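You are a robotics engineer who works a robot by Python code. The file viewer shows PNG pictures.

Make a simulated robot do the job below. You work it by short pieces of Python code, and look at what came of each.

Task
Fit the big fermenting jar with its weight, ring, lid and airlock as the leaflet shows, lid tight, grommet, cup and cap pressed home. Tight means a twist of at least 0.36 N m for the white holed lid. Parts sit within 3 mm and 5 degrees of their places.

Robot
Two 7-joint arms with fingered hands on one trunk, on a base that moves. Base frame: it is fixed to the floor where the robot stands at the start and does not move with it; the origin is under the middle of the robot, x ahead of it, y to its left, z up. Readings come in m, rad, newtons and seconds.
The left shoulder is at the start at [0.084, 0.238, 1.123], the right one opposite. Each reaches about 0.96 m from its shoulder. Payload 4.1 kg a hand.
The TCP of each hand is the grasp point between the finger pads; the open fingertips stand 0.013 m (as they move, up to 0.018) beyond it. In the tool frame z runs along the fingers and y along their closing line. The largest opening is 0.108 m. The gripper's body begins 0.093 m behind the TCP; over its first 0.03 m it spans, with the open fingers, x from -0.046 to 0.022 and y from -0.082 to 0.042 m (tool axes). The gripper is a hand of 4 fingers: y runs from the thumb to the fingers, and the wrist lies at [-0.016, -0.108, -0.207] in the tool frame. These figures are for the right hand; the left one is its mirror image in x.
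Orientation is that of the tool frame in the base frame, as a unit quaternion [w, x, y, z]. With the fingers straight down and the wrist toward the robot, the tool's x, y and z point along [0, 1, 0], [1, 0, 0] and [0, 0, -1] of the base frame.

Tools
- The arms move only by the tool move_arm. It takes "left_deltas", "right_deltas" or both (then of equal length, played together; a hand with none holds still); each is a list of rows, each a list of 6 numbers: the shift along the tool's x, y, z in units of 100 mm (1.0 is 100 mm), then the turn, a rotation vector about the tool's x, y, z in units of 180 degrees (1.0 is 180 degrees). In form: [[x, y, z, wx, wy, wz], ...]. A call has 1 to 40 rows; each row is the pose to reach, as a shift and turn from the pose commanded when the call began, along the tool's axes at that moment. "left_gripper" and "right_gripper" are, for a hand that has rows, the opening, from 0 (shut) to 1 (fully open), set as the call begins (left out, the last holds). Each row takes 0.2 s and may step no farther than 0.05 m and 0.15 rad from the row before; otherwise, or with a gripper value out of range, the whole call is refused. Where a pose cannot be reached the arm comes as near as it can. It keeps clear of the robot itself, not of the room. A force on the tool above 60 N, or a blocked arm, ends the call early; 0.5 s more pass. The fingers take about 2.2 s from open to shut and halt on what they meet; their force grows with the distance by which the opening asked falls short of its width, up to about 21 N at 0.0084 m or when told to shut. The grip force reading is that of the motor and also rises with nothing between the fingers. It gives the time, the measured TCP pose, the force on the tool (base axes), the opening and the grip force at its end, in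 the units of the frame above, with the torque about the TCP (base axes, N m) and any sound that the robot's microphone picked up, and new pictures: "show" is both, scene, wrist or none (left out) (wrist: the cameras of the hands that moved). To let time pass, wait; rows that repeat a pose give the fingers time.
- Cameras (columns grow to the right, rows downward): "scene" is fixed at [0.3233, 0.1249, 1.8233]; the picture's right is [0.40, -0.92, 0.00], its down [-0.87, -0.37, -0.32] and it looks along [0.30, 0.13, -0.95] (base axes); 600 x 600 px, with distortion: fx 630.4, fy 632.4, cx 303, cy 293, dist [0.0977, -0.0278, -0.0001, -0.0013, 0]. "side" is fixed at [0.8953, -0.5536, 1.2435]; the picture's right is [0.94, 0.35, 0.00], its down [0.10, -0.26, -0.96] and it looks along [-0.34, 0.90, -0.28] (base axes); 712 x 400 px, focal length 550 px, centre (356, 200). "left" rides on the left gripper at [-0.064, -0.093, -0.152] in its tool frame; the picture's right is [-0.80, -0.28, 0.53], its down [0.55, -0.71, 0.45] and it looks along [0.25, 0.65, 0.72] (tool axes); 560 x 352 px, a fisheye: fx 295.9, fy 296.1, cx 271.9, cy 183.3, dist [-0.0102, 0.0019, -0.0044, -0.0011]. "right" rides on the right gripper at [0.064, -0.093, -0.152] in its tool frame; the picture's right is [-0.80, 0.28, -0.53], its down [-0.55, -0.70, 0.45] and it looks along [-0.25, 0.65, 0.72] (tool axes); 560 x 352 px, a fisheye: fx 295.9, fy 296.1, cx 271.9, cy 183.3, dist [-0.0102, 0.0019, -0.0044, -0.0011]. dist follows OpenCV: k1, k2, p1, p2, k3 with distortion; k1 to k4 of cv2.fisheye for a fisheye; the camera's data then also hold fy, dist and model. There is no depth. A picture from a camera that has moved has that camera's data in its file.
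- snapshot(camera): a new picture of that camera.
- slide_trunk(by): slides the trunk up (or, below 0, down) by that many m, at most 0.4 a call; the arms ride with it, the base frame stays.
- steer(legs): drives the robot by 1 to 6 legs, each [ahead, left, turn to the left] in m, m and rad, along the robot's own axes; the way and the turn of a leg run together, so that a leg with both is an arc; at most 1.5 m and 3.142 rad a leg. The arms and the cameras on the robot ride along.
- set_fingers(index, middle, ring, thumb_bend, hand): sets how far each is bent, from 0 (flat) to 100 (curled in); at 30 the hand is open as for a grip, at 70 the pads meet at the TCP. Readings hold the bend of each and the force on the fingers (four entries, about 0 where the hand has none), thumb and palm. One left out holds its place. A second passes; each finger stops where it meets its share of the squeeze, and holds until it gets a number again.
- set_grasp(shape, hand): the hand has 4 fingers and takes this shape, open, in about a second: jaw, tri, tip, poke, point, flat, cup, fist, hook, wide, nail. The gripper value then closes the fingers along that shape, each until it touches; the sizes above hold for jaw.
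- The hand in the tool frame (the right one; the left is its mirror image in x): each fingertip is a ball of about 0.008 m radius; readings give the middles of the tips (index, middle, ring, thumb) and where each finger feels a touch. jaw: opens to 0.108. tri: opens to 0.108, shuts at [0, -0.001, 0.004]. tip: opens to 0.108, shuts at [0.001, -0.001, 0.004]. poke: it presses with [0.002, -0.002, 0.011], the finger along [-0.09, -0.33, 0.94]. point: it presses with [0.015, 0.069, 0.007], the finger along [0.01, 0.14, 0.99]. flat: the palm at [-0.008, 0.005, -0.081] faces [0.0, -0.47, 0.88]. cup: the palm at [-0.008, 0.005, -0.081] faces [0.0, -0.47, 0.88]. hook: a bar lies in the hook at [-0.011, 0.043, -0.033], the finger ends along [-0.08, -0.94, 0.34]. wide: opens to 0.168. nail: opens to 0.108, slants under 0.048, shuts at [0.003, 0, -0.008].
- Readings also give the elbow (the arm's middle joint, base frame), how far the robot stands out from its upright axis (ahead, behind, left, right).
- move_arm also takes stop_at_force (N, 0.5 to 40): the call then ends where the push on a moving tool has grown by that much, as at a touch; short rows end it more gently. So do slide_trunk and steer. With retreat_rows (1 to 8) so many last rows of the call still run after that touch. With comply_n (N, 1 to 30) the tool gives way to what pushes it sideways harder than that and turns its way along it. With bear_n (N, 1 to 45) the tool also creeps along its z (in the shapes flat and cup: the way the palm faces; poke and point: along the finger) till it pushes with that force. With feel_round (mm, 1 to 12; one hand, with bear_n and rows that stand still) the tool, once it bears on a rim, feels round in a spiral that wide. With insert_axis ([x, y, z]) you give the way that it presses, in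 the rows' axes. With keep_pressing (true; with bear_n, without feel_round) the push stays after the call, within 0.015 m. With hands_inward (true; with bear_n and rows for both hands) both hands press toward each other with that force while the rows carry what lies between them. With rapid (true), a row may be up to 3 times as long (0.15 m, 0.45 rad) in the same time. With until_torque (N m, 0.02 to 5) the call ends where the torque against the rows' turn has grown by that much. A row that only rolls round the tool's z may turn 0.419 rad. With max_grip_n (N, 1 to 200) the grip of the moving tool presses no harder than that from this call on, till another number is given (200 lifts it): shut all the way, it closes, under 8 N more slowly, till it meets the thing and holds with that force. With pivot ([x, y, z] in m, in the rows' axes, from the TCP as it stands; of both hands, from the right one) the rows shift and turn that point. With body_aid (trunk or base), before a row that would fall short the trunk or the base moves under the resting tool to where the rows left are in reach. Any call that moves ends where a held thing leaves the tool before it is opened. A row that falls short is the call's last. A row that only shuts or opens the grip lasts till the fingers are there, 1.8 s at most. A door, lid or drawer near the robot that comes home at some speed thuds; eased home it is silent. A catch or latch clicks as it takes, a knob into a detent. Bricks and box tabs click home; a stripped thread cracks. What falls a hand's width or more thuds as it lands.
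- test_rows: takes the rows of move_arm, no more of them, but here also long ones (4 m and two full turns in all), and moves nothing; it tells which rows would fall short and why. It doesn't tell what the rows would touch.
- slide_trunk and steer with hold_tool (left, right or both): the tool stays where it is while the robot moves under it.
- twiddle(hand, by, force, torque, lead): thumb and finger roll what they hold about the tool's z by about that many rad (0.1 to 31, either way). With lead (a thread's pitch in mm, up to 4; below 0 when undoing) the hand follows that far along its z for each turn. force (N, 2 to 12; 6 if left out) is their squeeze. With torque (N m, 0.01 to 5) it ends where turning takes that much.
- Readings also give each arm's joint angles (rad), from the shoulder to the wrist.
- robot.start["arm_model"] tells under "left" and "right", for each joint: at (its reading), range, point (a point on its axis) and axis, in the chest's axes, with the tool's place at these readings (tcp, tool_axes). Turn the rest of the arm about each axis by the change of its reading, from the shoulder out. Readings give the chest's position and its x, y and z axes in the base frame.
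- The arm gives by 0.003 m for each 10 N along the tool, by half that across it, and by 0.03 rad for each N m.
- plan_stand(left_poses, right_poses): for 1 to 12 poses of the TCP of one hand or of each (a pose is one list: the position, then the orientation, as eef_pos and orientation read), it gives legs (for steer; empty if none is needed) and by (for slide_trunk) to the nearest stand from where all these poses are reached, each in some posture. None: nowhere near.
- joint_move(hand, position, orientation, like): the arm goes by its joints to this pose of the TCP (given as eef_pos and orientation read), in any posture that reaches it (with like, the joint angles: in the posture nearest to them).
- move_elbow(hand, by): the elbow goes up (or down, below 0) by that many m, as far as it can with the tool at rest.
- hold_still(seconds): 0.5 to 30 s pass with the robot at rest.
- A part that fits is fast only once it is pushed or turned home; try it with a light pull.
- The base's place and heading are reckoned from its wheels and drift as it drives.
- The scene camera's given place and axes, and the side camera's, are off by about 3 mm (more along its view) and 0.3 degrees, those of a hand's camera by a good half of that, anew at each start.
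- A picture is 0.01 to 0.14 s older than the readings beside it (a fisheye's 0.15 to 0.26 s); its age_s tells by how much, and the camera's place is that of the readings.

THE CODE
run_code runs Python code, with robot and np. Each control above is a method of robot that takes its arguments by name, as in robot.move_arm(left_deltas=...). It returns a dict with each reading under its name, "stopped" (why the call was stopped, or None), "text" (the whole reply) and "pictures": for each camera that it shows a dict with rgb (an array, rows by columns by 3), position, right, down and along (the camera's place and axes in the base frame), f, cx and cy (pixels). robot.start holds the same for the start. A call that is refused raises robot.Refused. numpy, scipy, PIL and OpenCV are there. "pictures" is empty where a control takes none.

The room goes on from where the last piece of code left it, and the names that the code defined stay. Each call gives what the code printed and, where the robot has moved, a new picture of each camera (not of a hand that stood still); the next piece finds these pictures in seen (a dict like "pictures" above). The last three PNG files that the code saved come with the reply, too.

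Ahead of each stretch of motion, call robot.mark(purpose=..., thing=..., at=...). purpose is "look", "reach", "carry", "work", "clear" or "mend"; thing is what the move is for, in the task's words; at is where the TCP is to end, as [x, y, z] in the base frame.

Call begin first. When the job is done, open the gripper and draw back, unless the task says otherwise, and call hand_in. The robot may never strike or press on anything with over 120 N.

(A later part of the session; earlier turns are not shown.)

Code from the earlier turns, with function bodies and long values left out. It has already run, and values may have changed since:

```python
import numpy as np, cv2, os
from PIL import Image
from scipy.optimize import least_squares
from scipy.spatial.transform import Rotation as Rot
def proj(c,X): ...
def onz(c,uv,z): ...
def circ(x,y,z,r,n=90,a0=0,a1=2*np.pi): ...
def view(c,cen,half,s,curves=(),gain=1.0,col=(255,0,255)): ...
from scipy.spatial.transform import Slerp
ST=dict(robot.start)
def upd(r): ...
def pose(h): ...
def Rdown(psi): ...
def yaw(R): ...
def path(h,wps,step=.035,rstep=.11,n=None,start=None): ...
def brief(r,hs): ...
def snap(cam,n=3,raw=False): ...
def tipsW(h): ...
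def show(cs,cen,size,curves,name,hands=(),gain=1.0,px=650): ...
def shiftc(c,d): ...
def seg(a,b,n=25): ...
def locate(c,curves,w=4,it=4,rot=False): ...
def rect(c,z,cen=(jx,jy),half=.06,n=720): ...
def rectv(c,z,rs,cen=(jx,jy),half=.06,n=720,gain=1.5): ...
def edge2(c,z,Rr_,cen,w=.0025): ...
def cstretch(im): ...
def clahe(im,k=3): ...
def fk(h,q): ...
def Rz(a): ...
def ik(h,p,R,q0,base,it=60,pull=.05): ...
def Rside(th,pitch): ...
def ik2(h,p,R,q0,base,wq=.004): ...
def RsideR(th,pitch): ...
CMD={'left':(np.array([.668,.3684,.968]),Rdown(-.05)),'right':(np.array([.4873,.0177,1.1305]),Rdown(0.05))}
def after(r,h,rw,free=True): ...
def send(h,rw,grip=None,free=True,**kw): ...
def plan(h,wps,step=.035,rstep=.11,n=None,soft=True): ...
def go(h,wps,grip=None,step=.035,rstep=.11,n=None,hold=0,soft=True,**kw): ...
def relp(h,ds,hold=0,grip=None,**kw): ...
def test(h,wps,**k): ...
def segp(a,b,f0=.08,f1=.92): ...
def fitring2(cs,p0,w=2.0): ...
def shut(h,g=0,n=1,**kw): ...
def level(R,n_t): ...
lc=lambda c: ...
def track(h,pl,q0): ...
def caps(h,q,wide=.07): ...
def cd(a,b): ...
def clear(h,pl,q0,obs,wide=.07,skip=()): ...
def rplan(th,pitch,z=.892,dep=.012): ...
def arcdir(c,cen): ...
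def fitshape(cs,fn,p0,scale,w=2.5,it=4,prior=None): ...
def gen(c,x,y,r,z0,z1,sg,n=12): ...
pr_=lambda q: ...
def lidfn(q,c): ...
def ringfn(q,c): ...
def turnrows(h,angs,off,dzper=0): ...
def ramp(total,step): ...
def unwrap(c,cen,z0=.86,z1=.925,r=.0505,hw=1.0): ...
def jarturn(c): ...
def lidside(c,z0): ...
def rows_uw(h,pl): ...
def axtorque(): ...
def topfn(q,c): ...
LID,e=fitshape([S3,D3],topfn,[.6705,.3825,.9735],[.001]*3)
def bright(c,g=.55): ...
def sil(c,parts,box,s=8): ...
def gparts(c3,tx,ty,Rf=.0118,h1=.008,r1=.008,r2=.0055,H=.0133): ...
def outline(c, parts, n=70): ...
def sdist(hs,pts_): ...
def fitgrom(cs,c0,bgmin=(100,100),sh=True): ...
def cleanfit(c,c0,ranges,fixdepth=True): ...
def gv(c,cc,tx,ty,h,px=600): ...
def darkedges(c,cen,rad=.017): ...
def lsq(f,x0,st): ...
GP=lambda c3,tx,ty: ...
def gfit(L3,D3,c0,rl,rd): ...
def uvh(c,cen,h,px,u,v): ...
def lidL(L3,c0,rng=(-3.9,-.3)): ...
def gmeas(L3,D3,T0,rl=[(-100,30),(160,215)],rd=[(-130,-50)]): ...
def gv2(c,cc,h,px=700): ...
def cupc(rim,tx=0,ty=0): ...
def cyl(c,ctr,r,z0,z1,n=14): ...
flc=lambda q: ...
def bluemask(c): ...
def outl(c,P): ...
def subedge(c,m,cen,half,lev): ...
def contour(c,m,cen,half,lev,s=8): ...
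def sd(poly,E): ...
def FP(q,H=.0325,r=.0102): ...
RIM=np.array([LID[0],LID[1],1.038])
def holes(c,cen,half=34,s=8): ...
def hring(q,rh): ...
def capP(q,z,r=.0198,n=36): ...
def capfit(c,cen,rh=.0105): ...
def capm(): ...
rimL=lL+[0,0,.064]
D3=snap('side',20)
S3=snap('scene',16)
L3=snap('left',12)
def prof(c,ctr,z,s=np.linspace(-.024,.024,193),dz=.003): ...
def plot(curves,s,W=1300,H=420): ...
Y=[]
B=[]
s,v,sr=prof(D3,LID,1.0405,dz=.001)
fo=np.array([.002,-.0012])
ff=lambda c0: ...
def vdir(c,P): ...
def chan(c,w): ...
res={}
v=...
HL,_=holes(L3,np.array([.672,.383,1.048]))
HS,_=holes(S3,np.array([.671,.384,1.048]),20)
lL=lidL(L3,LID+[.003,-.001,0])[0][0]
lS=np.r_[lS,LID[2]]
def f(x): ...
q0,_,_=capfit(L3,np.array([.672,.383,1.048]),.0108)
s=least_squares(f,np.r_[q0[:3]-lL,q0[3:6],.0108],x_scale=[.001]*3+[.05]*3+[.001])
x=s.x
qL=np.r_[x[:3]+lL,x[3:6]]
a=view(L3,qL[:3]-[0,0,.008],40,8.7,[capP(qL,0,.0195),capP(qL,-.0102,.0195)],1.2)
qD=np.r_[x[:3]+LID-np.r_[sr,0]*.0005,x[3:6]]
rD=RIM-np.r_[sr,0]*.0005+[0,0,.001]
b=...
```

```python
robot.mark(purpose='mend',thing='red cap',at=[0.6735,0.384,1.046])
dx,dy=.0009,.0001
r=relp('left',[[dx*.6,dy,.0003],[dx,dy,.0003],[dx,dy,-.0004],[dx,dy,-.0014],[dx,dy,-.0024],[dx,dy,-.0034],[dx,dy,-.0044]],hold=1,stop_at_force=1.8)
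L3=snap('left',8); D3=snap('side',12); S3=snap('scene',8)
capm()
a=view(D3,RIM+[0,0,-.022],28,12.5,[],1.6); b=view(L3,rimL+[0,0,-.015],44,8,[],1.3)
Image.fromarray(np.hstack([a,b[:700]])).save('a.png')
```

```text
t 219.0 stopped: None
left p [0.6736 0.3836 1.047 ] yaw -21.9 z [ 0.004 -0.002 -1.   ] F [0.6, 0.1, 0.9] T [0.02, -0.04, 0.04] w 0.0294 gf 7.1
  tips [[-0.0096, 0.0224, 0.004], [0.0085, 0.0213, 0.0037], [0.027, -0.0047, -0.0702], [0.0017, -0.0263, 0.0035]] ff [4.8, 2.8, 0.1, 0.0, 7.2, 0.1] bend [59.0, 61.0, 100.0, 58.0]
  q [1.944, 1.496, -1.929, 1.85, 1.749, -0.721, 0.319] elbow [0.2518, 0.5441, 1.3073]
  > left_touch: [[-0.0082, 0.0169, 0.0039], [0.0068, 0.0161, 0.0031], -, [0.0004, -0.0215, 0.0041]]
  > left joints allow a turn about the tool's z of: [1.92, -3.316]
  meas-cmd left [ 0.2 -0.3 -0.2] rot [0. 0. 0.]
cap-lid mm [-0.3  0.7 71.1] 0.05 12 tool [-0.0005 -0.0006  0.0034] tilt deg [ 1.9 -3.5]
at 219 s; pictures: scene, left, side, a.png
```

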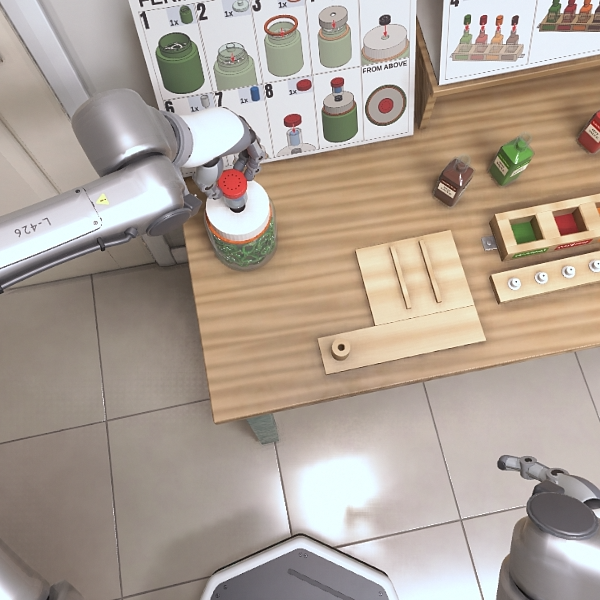

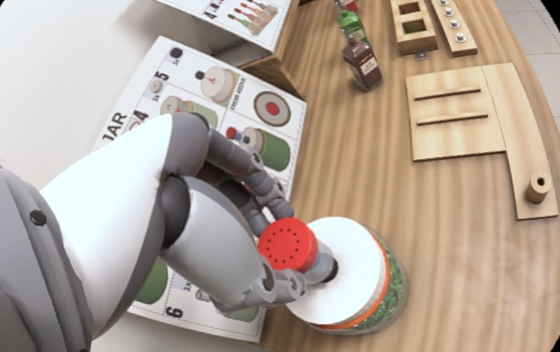

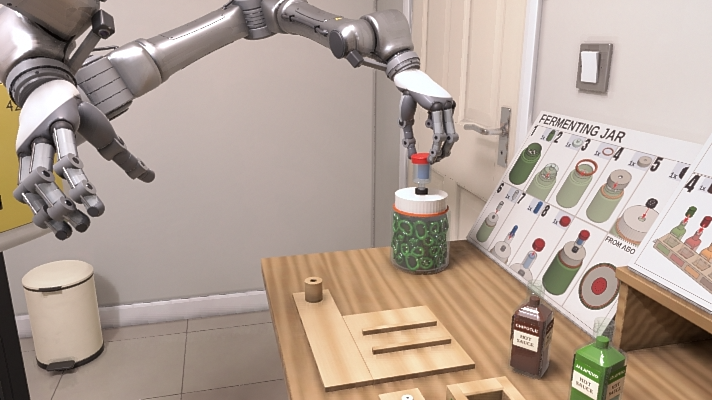

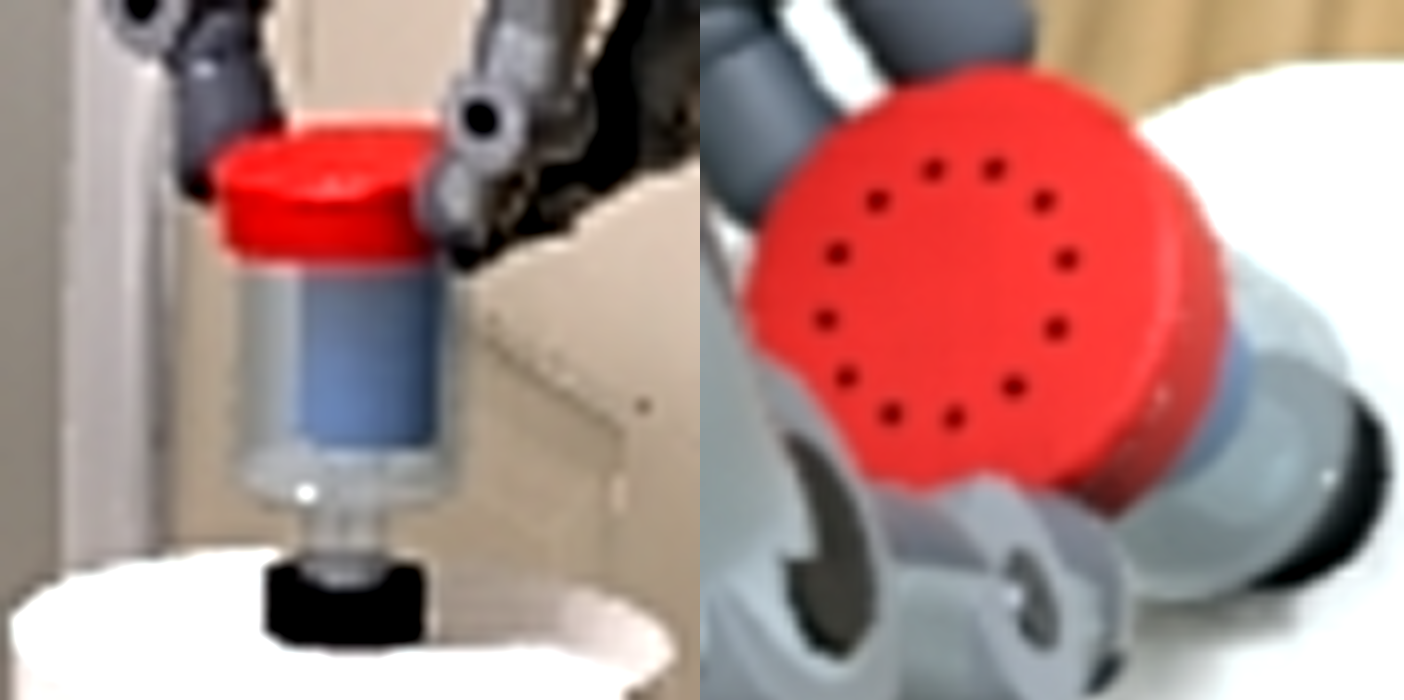

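```python
def fmeas(save=True):
    Y=[];B=[]
    for z in (1.024,1.016,1.009):
        s,v,sr=prof(D3,LID,z); Y.append(v@[.3,.6,.1]); B.append(v[:,2]-v[:,0])
    s,v,sr=prof(D3,LID,.9775,dz=.001); Y.append(v@[.3,.6,.1]*.25+130)
    Image.fromarray(np.vstack([plot(Y,s),plot(B,s,H=200)])).save('a.png')
    lL=lidL(L3,LID+[.003,-.001,0])[0][0]; ref=lL+[0,0,.064]; c=L3
    a0=vdir(c,ref)+np.pi
    cb,e1=fitshape([c],lambda q,cc_:[circ(q[0],q[1],ref[2]-.042,.0168,50,a0-1.2,a0+1.35)],ref[:2],[.001]*2,w=1.3)
    fb,e2=fitshape([c],lambda q,cc_:[circ(q[0],q[1],ref[2]-.0345,.0103,40,a0-.7,a0+.9)],ref[:2]+fo,[.001]*2,w=1.8)
    print('cup-lid',((cb-ref[:2])*1000).round(2),round(e1,2),'float-cup',((fb-cb)*1000).round(2),round(e2,2))
    a=view(L3,ref-[0,0,.04],26,13.4,[circ(cb[0],cb[1],ref[2]-.042,.0168,40),circ(fb[0],fb[1],ref[2]-.0345,.0103,30)],1.5); b=view(S3,RIM-[0,0,.04],18,19.3,[],1.5)
    Image.fromarray(np.hstack([a[:690,:690],b[:690,:690]])).save('b.png')
D3=snap('side',20); fmeas()
```

```text
cup-lid [0.5  0.64] 0.19 float-cup [ 2.42 -1.14] 0.1
at 219 s; pictures: a.png, b.png
```

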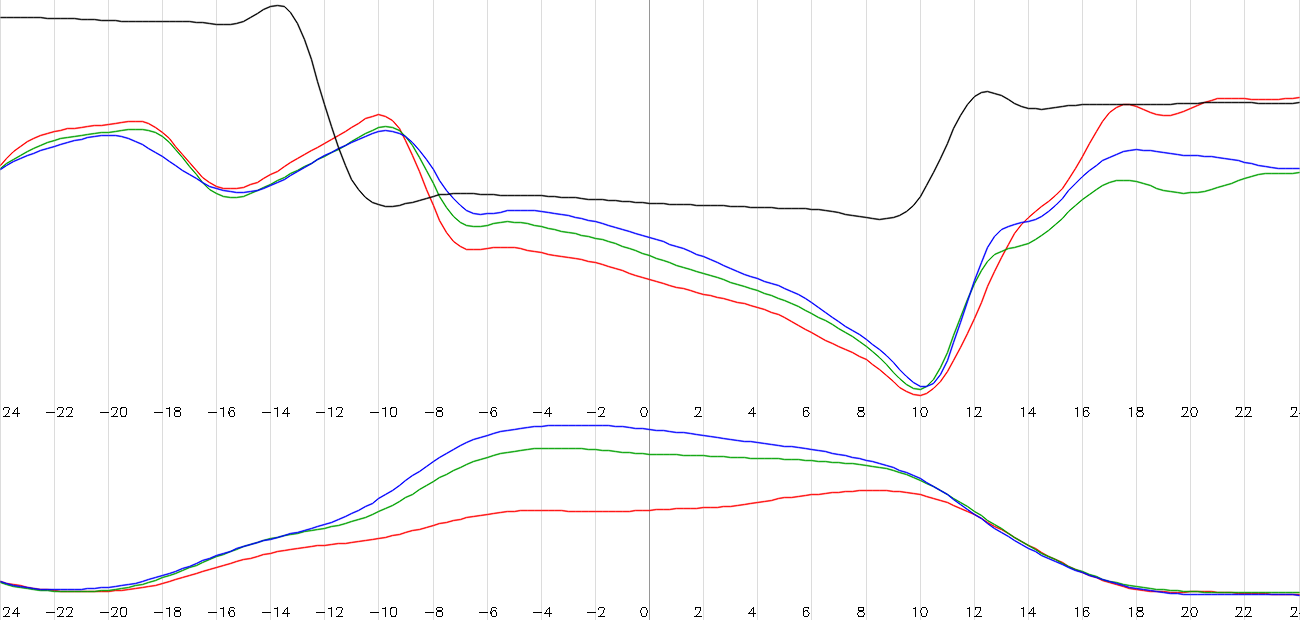

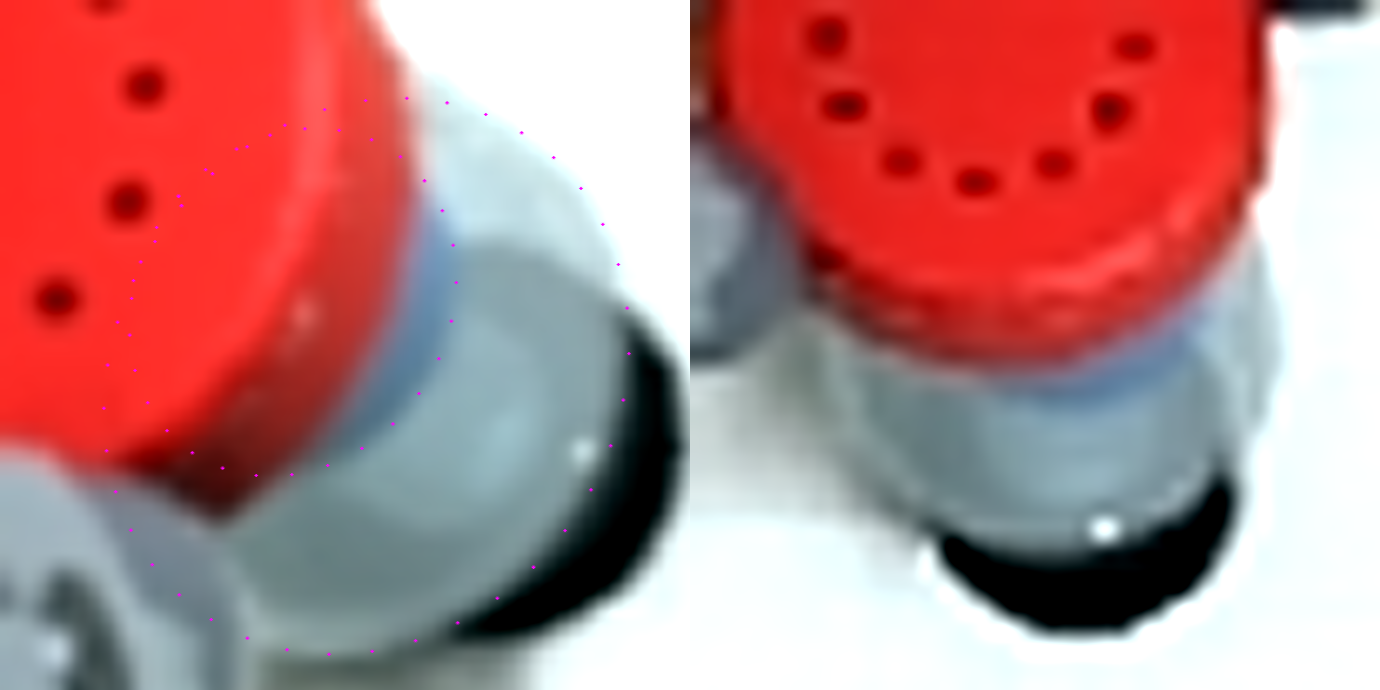

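```python
print(pose('right'), CMD['right'], yaw(pose('right')[1]))
```

```text
(array([ 0.4986, -0.1324,  1.0885]), array([[ 0.71353855,  0.36637822,  0.59718485],
       [ 0.27629328, -0.93044148,  0.24070869],
       [ 0.64383597, -0.00675677, -0.7651337 ]])) (array([ 0.4993 , -0.13055,  1.0895 ]), array([[ 0.71165426,  0.37191657,  0.59600863],
       [ 0.28408078, -0.92826492,  0.24004654],
       [ 0.64253119, -0.00151555, -0.76625803]])) -68.5070599385136
at 219 s; pictures: none, as the robot has not moved
```

```python
def Rtilt(psi,t):
    a=np.radians(psi); t=np.radians(t); u=np.array([np.cos(a),np.sin(a),0]); Z=np.array([0,0,1.])
    z=np.sin(t)*u-np.cos(t)*Z; y=np.cos(t)*u+np.sin(t)*Z; return np.c_[np.cross(y,z),y,z]
BALL=np.array([.015,.068,-.001])
def ptTCP(P,R): return np.array(P)+[0,0,.008]-R@BALL
FT=np.array([.672,.3835,1.038])
LPARK=np.array([.655,.515,1.15])
test('left',[([.6733,.3838,1.075],Rdown(-22)),(LPARK,Rdown(-22))])
ql=track('left',[(LPARK,Rdown(-22))]*6,ST['left_joint angles'])[-1][0]; obsL=caps('left',ql,.03)
obs=dict(obsL); obs['jar']=(np.array([.671,.384,.86]),np.array([.671,.384,.93]),.06); obs['cup']=(np.array([.671,.384,.98]),np.array([.671,.384,1.025]),.017)
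for psi,t in ((10,20),(25,20),(40,20)):
    Rp=Rtilt(psi,t); T=ptTCP(FT,Rp); print(psi,t,T.round(3))
    Rm=Slerp([0,1],Rot.from_matrix([CMD['right'][1],Rp]))(.7).as_matrix()
    wp=[([.55,.15,1.11],Rm),(T+[-.01,-.015,.05],Rp),(T+[0,0,.02],Rp),(T,Rp)]
    test('right',wp); clear('right',path('right',wp,start=CMD['right']),ST['right_joint angles'],obs,wide=.06,skip=('fing','thumb'))
print(onz(S3,np.array([[178,178],[215,422]]),.84).round(3))
```

```text
every row is in reach
left fingertips at the last pose, as now bent (base frame): [[0.672, 0.497, 1.146], [0.678, 0.515, 1.146], [0.661, 0.542, 1.22], [0.631, 0.527, 1.146]]
10 20 [0.612 0.358 1.022]
every row is in reach
right fingertips at the last pose, as now bent (base frame): [[0.686, 0.378, 1.061], [0.689, 0.359, 1.061], [0.691, 0.341, 1.065], [0.536, 0.333, 1.005]]
 q end [ 2.12 -0.11 -1.56  0.88 -1.98  1.15 -1.68] err 0.0 {'upper': (np.float64(0.181), 'j6', 14), 'elbow': (np.float64(0.213), 'j6', 16), 'fore': (np.float64(0.129), 'j6', 16), 'j6': (np.float64(0.105), 'j6', 16), 'j7': (np.float64(0.176), 'j6', 17), 'palm': (np.float64(0.151), 'palm', 16), 'cam': (np.float64(0.116), 'j6', 17), 'fing': (np.float64(0.135), 'palm', 17), 'thumb': (np.float64(0.141), 'palm', 17), 'jar': (np.float64(0.102), 'palm', 18), 'cup': (np.float64(0.072), 'palm', 18), 'table': (np.float64(0.225), 'palm', 18)}
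25 20 [0.621 0.343 1.022]
every row is in reach
right fingertips at the last pose, as now bent (base frame): [[0.686, 0.381, 1.061], [0.694, 0.364, 1.061], [0.701, 0.347, 1.065], [0.553, 0.299, 1.005]]
 q end [ 2.06  0.05 -1.57  1.07 -2.    0.92 -1.8 ] err 0.0 {'upper': (np.float64(0.22), 'j6', 14), 'elbow': (np.float64(0.249), 'cam', 16), 'fore': (np.float64(0.176), 'j6', 17), 'j6': (np.float64(0.151), 'j6', 17), 'j7': (np.float64(0.215), 'palm', 17), 'palm': (np.float64(0.166), 'palm', 17), 'cam': (np.float64(0.163), 'j6', 18), 'fing': (np.float64(0.148), 'palm', 18), 'thumb': (np.float64(0.16), 'palm', 18), 'jar': (np.float64(0.102), 'palm', 19), 'cup': (np.float64(0.073), 'palm', 19), 'table': (np.float64(0.225), 'palm', 19)}
40 20 [0.633 0.331 1.022]
every row is in reach
right fingertips at the last pose, as now bent (base frame): [[0.686, 0.384, 1.061], [0.698, 0.369, 1.061], [0.709, 0.355, 1.065], [0.579, 0.271, 1.004]]
 q end [ 2.01  0.16 -1.61  1.11 -1.88  0.65 -2.09] err 0.0 {'upper': (np.float64(0.246), 'cam', 14), 'elbow': (np.float64(0.295), 'cam', 17), 'fore': (np.float64(0.229), 'cam', 18), 'j6': (np.float64(0.207), 'j6', 18), 'j7': (np.float64(0.23), 'palm', 18), 'palm': (np.float64(0.178), 'palm', 18), 'cam': (np.float64(0.196), 'palm', 18), 'fing': (np.float64(0.157), 'palm', 19), 'thumb': (np.float64(0.175), 'palm', 19), 'jar': (np.float64(0.103), 'palm', 20), 'cup': (np.float64(0.073), 'palm', 20), 'table': (np.float64(0.225), 'palm', 20)}
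[[0.732 0.541 0.84 ]
 [0.381 0.3   0.84 ]]
at 219 s; pictures: scene, side
```

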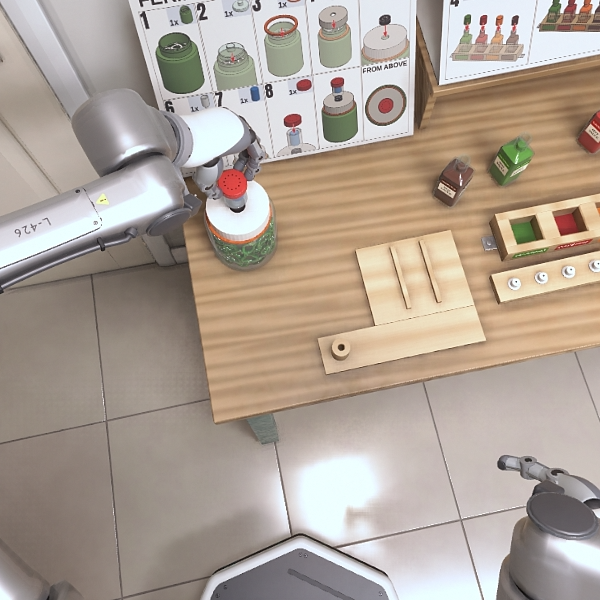

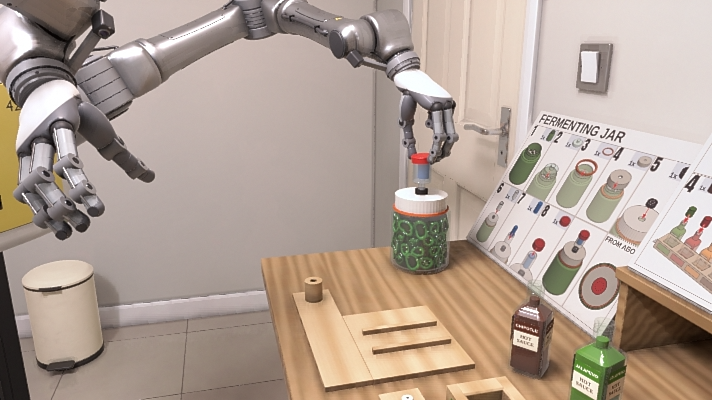

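```python
CAPON=(CMD['left'][0].copy(),CMD['left'][1].copy())
robot.mark(purpose='mend',thing='red cap',at=[0.675,0.47,1.11])
r=relp('left',[[-.0003,0,.0015],[-.0004,0,.0035],[-.0004,0,.0055]])
L3=snap('left',4); D3=snap('side',10)
capm()
a=view(D3,RIM+[0,0,-.022],28,12.5,[],1.6); b=view(L3,rimL+[0,0,-.015],44,8,[],1.3)
Image.fromarray(np.hstack([a,b[:700]])).save('a.png')
```

```text
t 220.1 stopped: None
left p [0.6746 0.3823 1.0527] yaw -21.9 z [ 0.004 -0.002 -1.   ] F [-0.4, -0.2, -0.1] T [0.0, -0.04, 0.02] w 0.0294 gf 6.6
  tips [[-0.0096, 0.0224, 0.004], [0.0085, 0.0213, 0.0037], [0.027, -0.0047, -0.0702], [0.0017, -0.0263, 0.0035]] ff [4.6, 2.9, 0.0, 0.1, 7.2, 0.0] bend [59.0, 61.0, 100.0, 58.0]
  q [1.95, 1.494, -1.922, 1.847, 1.756, -0.733, 0.316] elbow [0.2494, 0.5461, 1.3069]
  > left_touch: [[-0.0082, 0.0175, 0.004], [0.0067, 0.0157, 0.0034], -, [0.0019, -0.0206, 0.004]]
  > left joints allow a turn about the tool's z of: [1.92, -3.316]
  meas-cmd left [ 1.5 -1.5  0. ] rot [0. 0. 0.]
cap-lid mm [ 0.3 -0.3 75.9] 0.04 12 tool [-0.0001 -0.001   0.0032] tilt deg [ 3.1 -4.1]
at 220 s; pictures: scene, left, side, a.png
```

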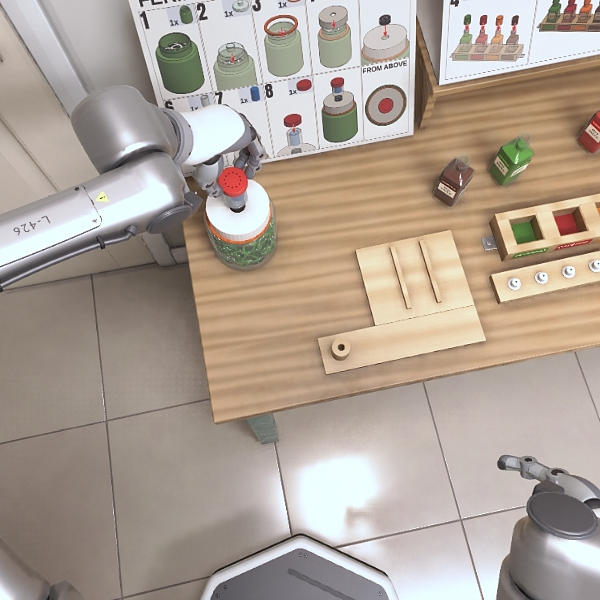

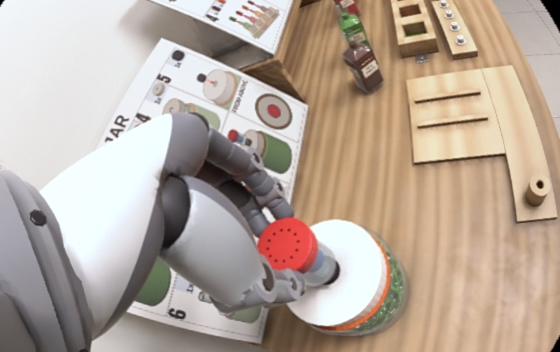

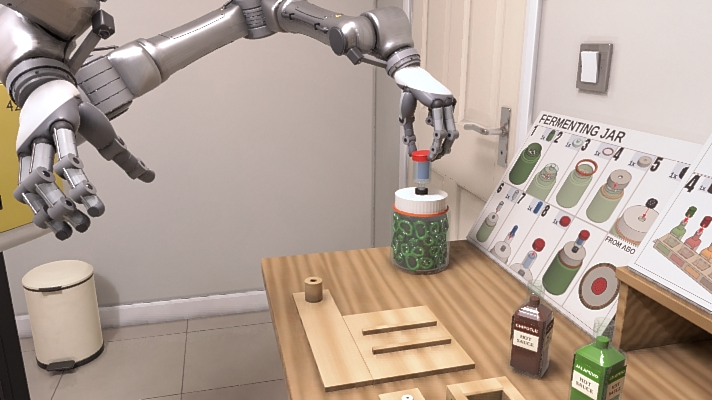

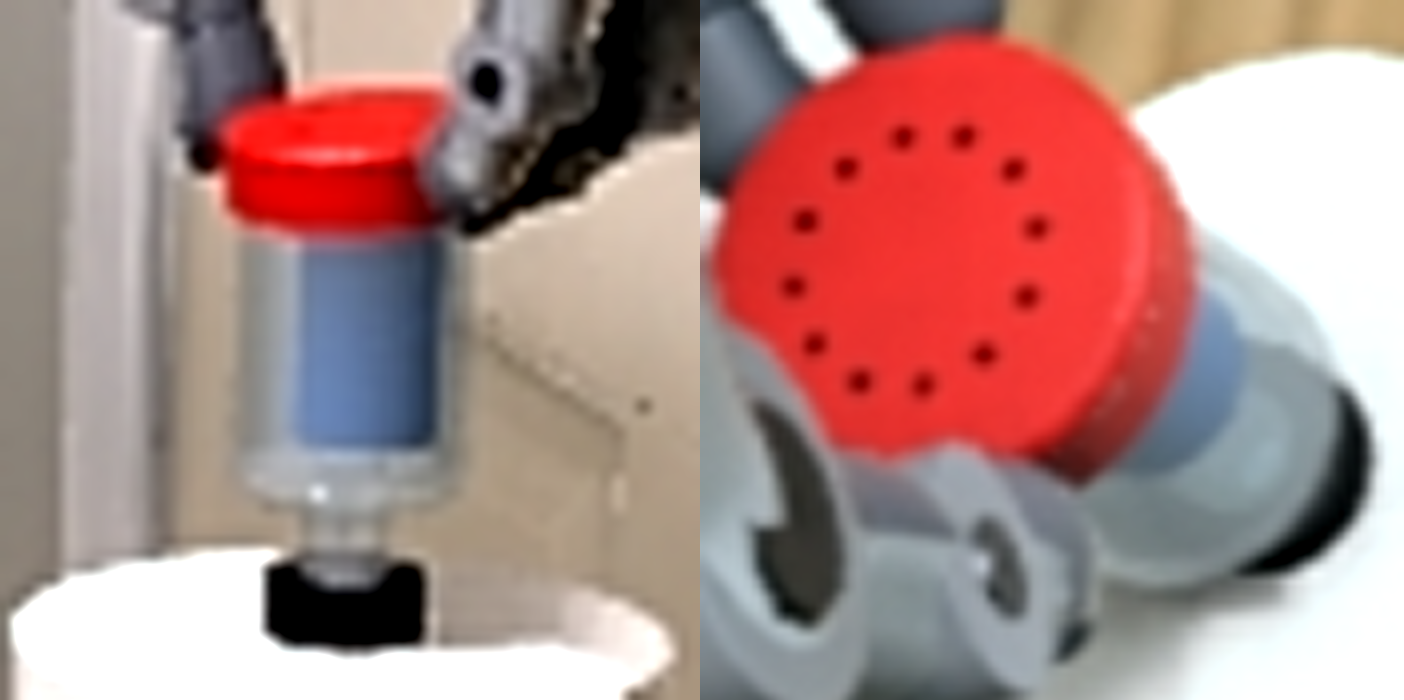

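```python
LPARK=np.array([.675,.47,1.11])
r=relp('left',[[0,0,.003],[0,0,.008],[0,.003,.018],[0,.018,.034],[.001,.044,.048],[.0015,.068,.055],[.0015,.082,.057],[.0015,.086,.0575]])
robot.mark(purpose='mend',thing='blue float',at=[0.623,0.34,1.022])
r=upd(robot.set_grasp(shape='point',hand='right')); brief(r,['right'])
L3=snap('left',6); D3=snap('side',16); S3=snap('scene',10)
show([S3,D3,L3],RIM+[0,0,-.015],.04,cupc(RIM)[:2],'a.png',px=480,gain=1.3)
```

```text
t 222.2 stopped: None
left p [0.6747 0.4704 1.1116] yaw -21.9 z [ 0.004 -0.002 -1.   ] F [-0.2, 0.8, 0.1] T [-0.03, 0.02, 0.02] w 0.0296 gf 6.9
  tips [[-0.0096, 0.0224, 0.004], [0.0085, 0.0213, 0.0037], [0.027, -0.0047, -0.0702], [0.0017, -0.0263, 0.0035]] ff [4.5, 2.9, 0.1, 0.0, 7.2, 0.0] bend [59.0, 61.0, 100.0, 58.0]
  q [1.981, 1.541, -1.845, 1.59, 2.005, -0.929, -0.035] elbow [0.2322, 0.5497, 1.306]
  > left_touch: [[-0.008, 0.018, 0.0037], [0.0066, 0.0153, 0.0035], -, [0.001, -0.0205, 0.0031]]
  > left joints allow a turn about the tool's z of: [1.222, -2.967]
  meas-cmd left [-0.2  1.   1.4] rot [0. 0. 0.]
t 223.8 stopped: None
right p [ 0.4986 -0.1323  1.0885] yaw -68.5 z [ 0.597  0.241 -0.765] F [0.6, -0.7, -0.2] T [0.01, 0.05, 0.0] w 0.0 gf 0.1
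  tips [[0.0148, 0.0709, -0.0037], [-0.0096, -0.0087, -0.0582], [-0.0273, -0.0117, -0.0637], [0.0123, 0.0363, -0.0311]] ff [0.1, 0.1, 0.0, 0.1, 0.1, 0.0] bend [25.0, 98.0, 98.0, 97.0]
  q [2.143, 0.972, -1.602, 2.325, -1.792, 1.738, 0.012] elbow [0.3538, -0.382, 1.3834]
  > left_touch: [[-0.0072, 0.0182, 0.0052], [0.0069, 0.0159, 0.002], -, [0.0007, -0.0207, 0.0048]]
at 224 s; pictures: scene, right, left, side, a.png
```

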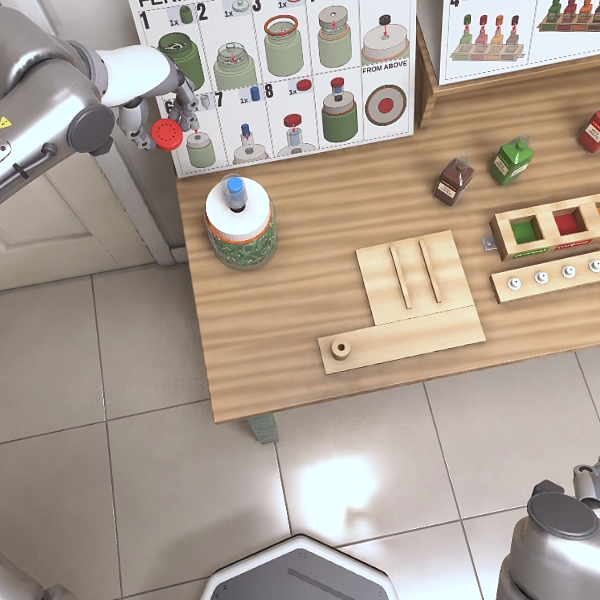

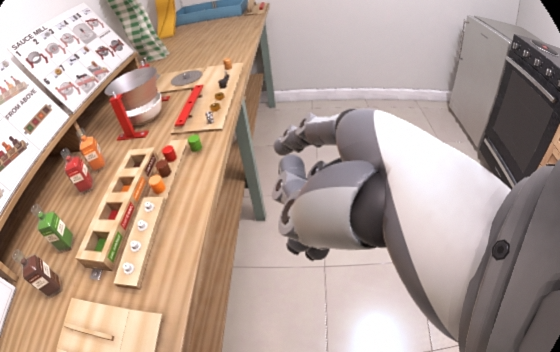

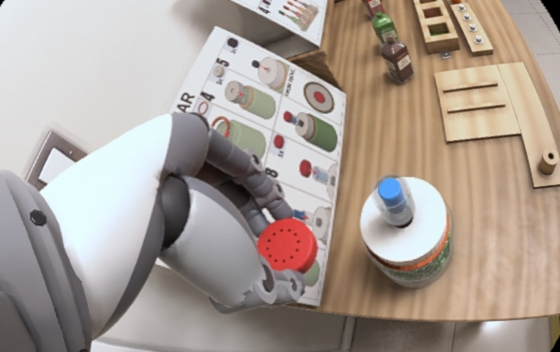

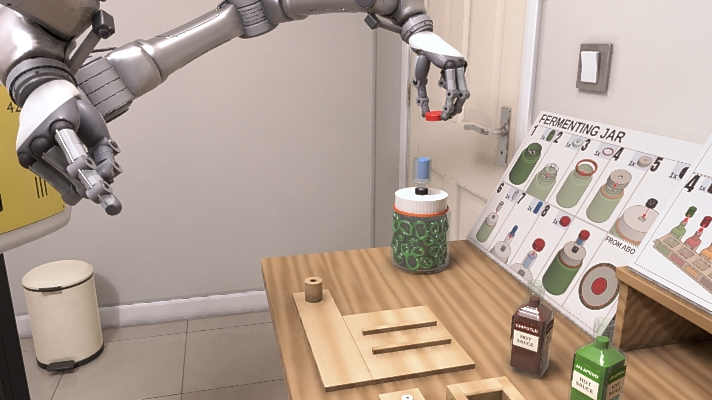

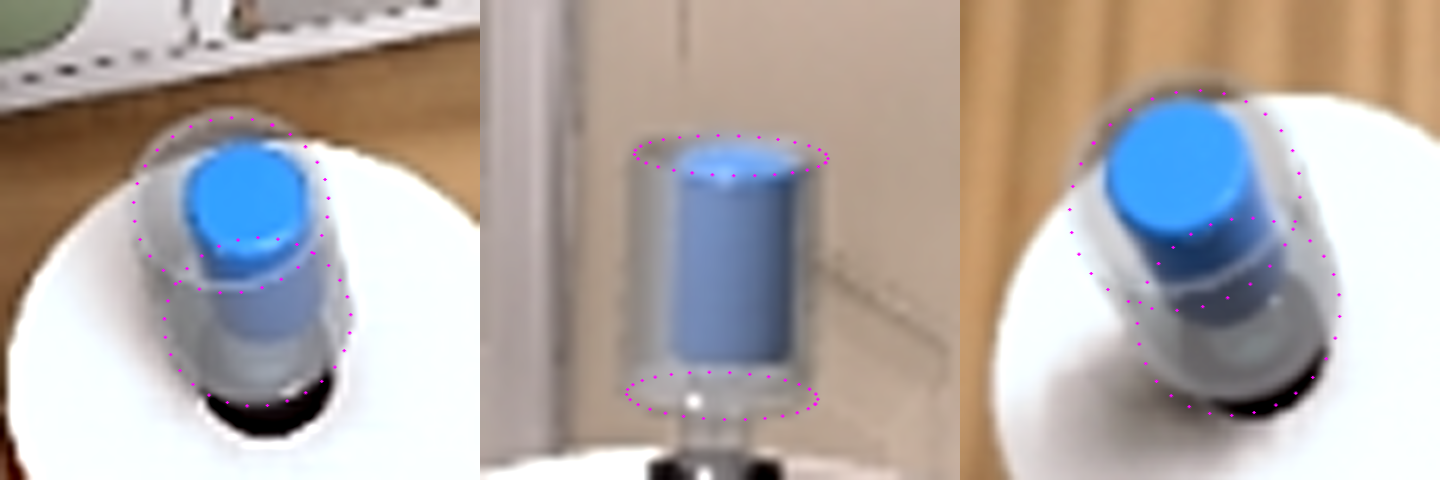

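```python
def ftop(cs,guess=(.002,-.0015)):
    for c in cs:
        if c['name']=='scene':
            l,_=fitshape([c],lambda q,c:[circ(q[0],q[1],LID[2],.0472,60,arcdir(c,LID)+1.2,arcdir(c,LID)+5.1)],LID[:2],[.001]*2); l=np.r_[l,LID[2]]
        else:
            l,_=fitshape([c],lambda q,c:[circ(*q,.0472,90,arcdir(c,LID)-3.0,arcdir(c,LID)-.5),circ(*q,.0472,50,arcdir(c,LID)+.6,arcdir(c,LID)+2.0)],LID+[.002,0,0],[.001]*3,w=3)
        f_,e=fitshape([c],lambda q,c:[circ(q[0],q[1],l[2]+.0628,.0100,40)],l[:2]+guess,[.001]*2,w=2)
        print(c['name'],'lid',l.round(4),'float-lid',((f_-l[:2])*1000).round(2),round(e,2))
ftop([S3,L3])
s,v,sr=prof(D3,LID,1.02); s,v2,sr=prof(D3,LID,1.01); s,v3,sr=prof(D3,LID,.9775,dz=.001)
Image.fromarray(plot([v@[.3,.6,.1],v2@[.3,.6,.1],v3@[.3,.6,.1]*.25+130],s)).save('b.png')
BALL=np.array([.0148,.0709,-.0037]); CMD['right']=pose('right')
Rp=Rtilt(28,20); FT=np.array([.6712,.3836,1.0375]); T=ptTCP(FT,Rp); print(T)
Rm=Slerp([0,1],Rot.from_matrix([CMD['right'][1],Rp]))(.72).as_matrix()
wp=[([.555,.15,1.10],Rm),(T+[-.012,-.03,.052],Rp),(T+[0,0,.028],Rp),(T+[0,0,.014],Rp)]
test('right',wp)
ql=ST['left_joint angles']; obs=caps('left',ql,.03)
clear('right',path('right',wp,start=CMD['right']),ST['right_joint angles'],obs,wide=.07,skip=('thumb',));
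```

```text
scene lid [0.6709 0.384  0.974 ] float-lid [ 2.99 -1.52] 0.55
left lid [0.6726 0.3815 0.9735] float-lid [ 2.63 -1.63] 0.19
[0.62043984 0.33984831 1.01777391]
every row is in reach
right fingertips at the last pose, as now bent (base frame): [[0.672, 0.385, 1.058], [0.601, 0.319, 1.083], [0.604, 0.302, 1.088], [0.636, 0.363, 1.073]]
 q end [ 2.07  0.08 -1.58  1.09 -1.97  0.88 -1.85] err 0.0 {'upper': (np.float64(0.232), 'cam', 15), 'elbow': (np.float64(0.252), 'cam', 17), 'fore': (np.float64(0.131), 'j6', 18), 'j6': (np.float64(0.105), 'j6', 18), 'j7': (np.float64(0.157), 'fing', 18), 'palm': (np.float64(0.098), 'fing', 18), 'cam': (np.float64(0.124), 'fing', 17), 'fing': (np.float64(0.052), 'fing', 18), 'thumb': (np.float64(0.082), 'fing', 18), 'table': (np.float64(0.235), 'palm', 19)}
at 224 s; pictures: scene, side, b.png
```

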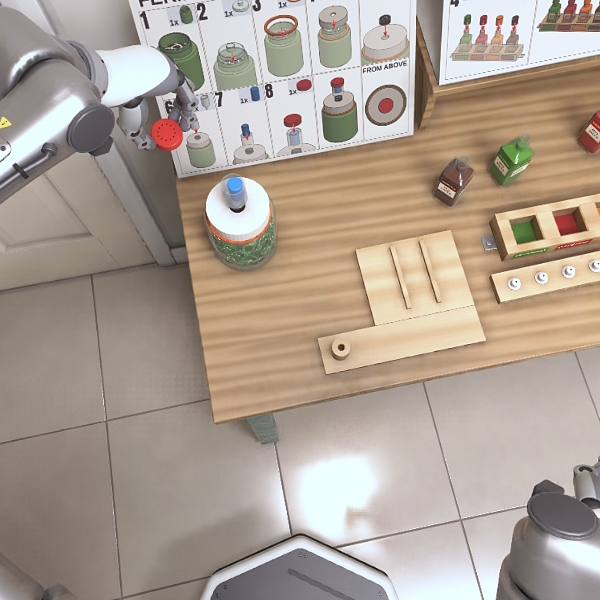

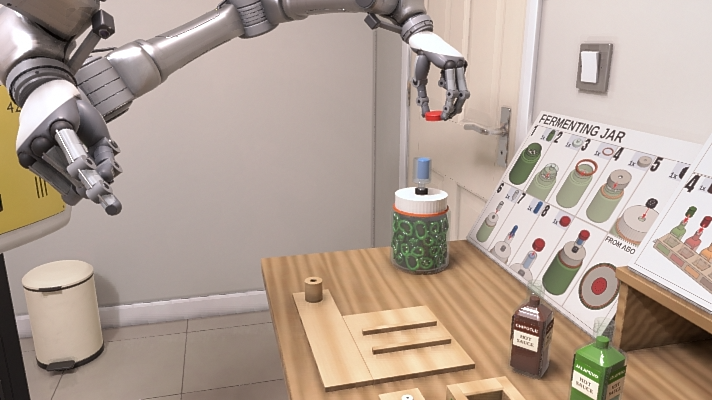

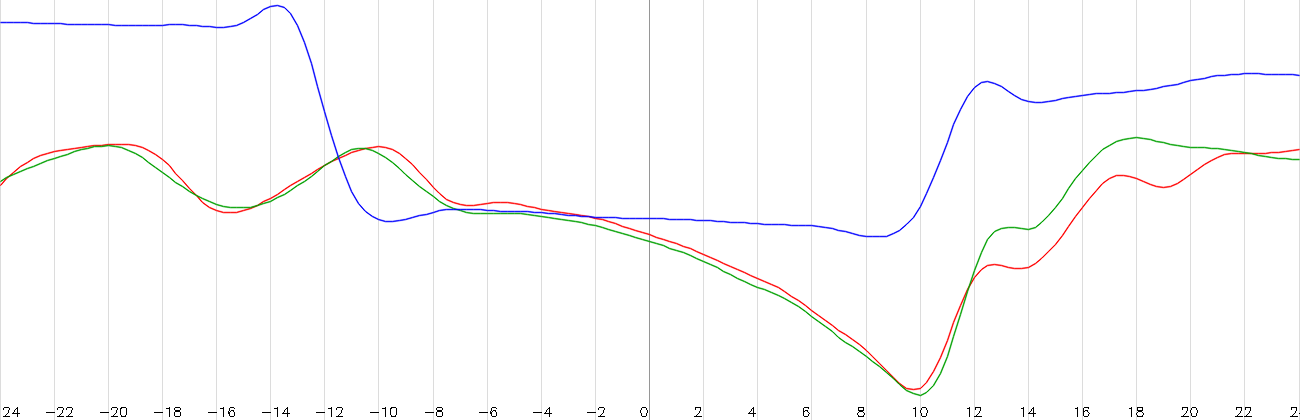

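```python
r=go('right',wp,hold=2)
L3=snap('left',6); D3=snap('side',10); S3=snap('scene',6); R3=snap('right',6)
print('ball',tipsW('right')[0].round(4),'left',pose('left')[0])
show([S3,D3,L3,R3],RIM+[0,0,.005],.045,cupc(RIM)[:1],'a.png',['right'],px=500,gain=1.2)
```

```text
t 228.9 stopped: None
right p [0.6207 0.3431 1.0307] yaw 28.1 z [ 0.298  0.156 -0.942] F [0.0, 0.5, -0.6] T [0.01, 0.0, -0.03] w 0.0 gf 0.0
  tips [[0.0149, 0.0673, 0.0003], [-0.0115, -0.0073, -0.0604], [-0.0268, -0.0101, -0.0683], [0.0106, 0.0342, -0.0287]] ff [0.1, 0.1, 0.1, 0.1, 0.1, 0.0] bend [27.0, 99.0, 100.0, 99.0]
  q [2.07, 0.079, -1.58, 1.101, -1.984, 0.88, -1.833] elbow [0.4084, -0.0671, 1.2909]
  > left_mean force: [-0.46, -0.19, 0.18]
  > left_touch: [[-0.0071, 0.0177, 0.0038], [0.006, 0.0158, 0.0032], -, [0.0006, -0.0209, 0.0041]]
  > right_mean force: [0.0, 0.28, -0.08]
  > right joints allow a turn about the tool's z of: [0.349, -0.524]
  meas-cmd right [ 0.3  3.3 -1.1] rot [-0.005  0.004  0.001]
ball [0.6697 0.3861 1.0531] left [0.6747 0.4703 1.1117]
at 229 s; pictures: scene, right, side, a.png
```

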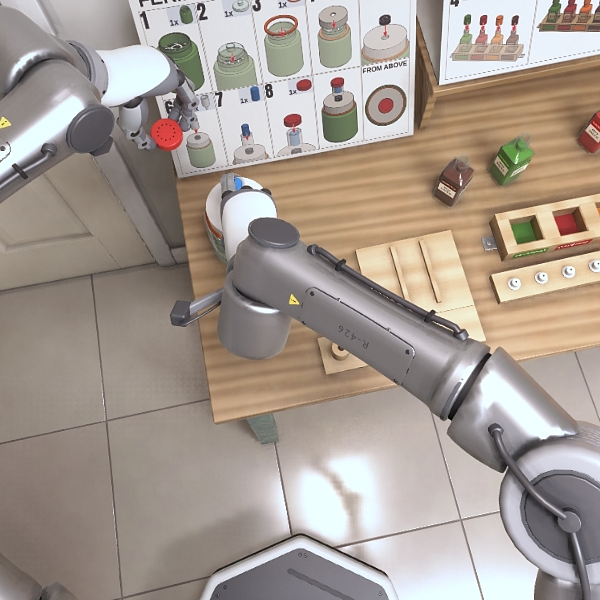

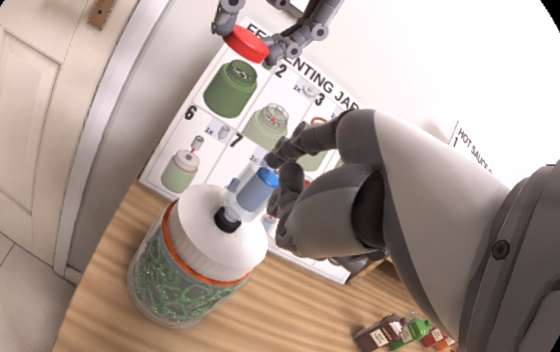

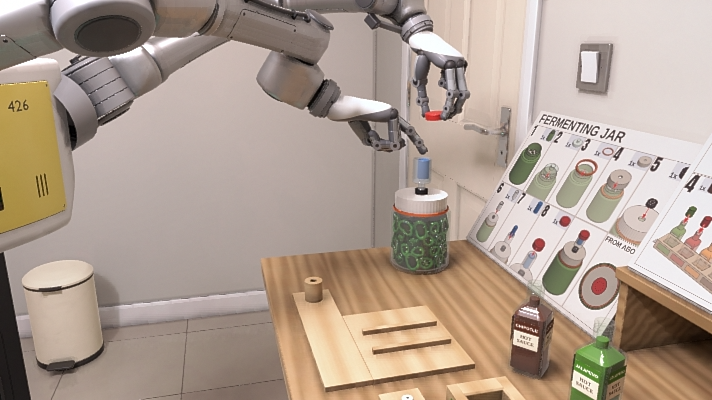

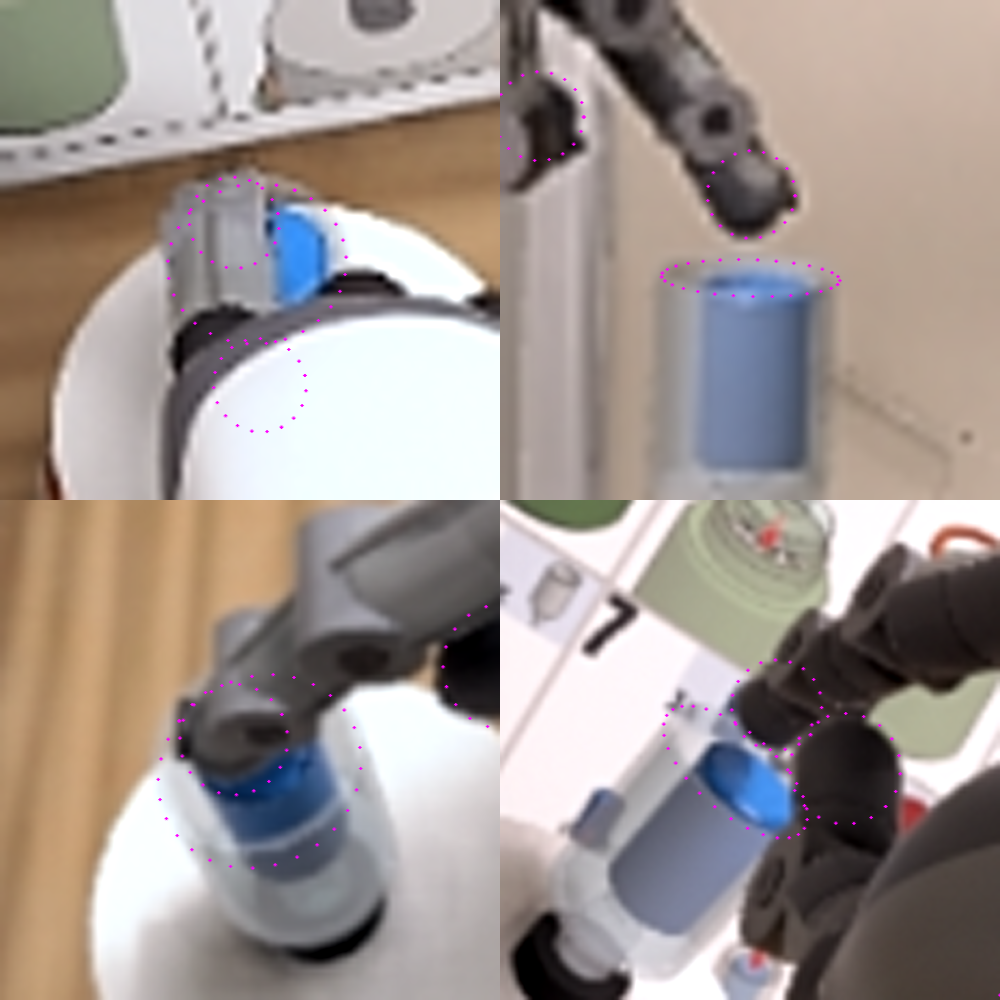

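```python
u=np.array([np.cos(np.radians(28)),np.sin(np.radians(28)),0])
d0=np.array([.0022,-.0032,0])
rw=[d0*.7+[0,0,-.002],d0+[0,0,-.0045],d0+[0,0,-.0065],d0+[0,0,-.008]]+[d0+[0,0,-.008-k*.001]-u*.00025*k for k in range(1,6)]
r=relp('right',rw,hold=1,stop_at_force=4)
L3=snap('left',6); D3=snap('side',10); R3=snap('right',6)
print('ball',tipsW('right')[0].round(4))
show([D3,L3,R3],RIM+[0,0,-.015],.045,[],'a.png',['right'],px=480,gain=1.2)
```

```text
t 231.9 stopped: stopped in row 10 (right hand): the force on the tool changed by as much as was asked; the commanded pose now lies on the row's line, as far along as the tool got
right p [0.6225 0.3372 1.0212] yaw 27.8 z [ 0.313  0.169 -0.934] F [1.0, 0.8, 3.0] T [0.16, -0.2, 0.02] w 0.0 gf 0.1
  tips [[0.0147, 0.0672, 0.0012], [-0.0115, -0.0073, -0.0604], [-0.0268, -0.0101, -0.0683], [0.0106, 0.0342, -0.0287]] ff [4.1, 0.0, 0.0, 0.0, 0.0, 0.1] bend [28.0, 99.0, 100.0, 99.0]
  q [2.063, 0.087, -1.597, 1.141, -2.035, 0.869, -1.766] elbow [0.4149, -0.0716, 1.2828]
  > left_touch: [[-0.0073, 0.0171, 0.0045], [0.0075, 0.0167, 0.0031], -, [0.0009, -0.0214, 0.0038]]
  > right_touch: [[0.0153, 0.0646, 0.0063], -, -, -]
  > right joints allow a turn about the tool's z of: [0.524, -0.524]
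  > stopped in row 10 (right hand): the force on the tool changed by as much as was asked; the commanded pose now lies on the row's line, as far along as the tool got
ball [0.6716 0.3796 1.0441]
at 232 s; pictures: scene, right, side, a.png
```

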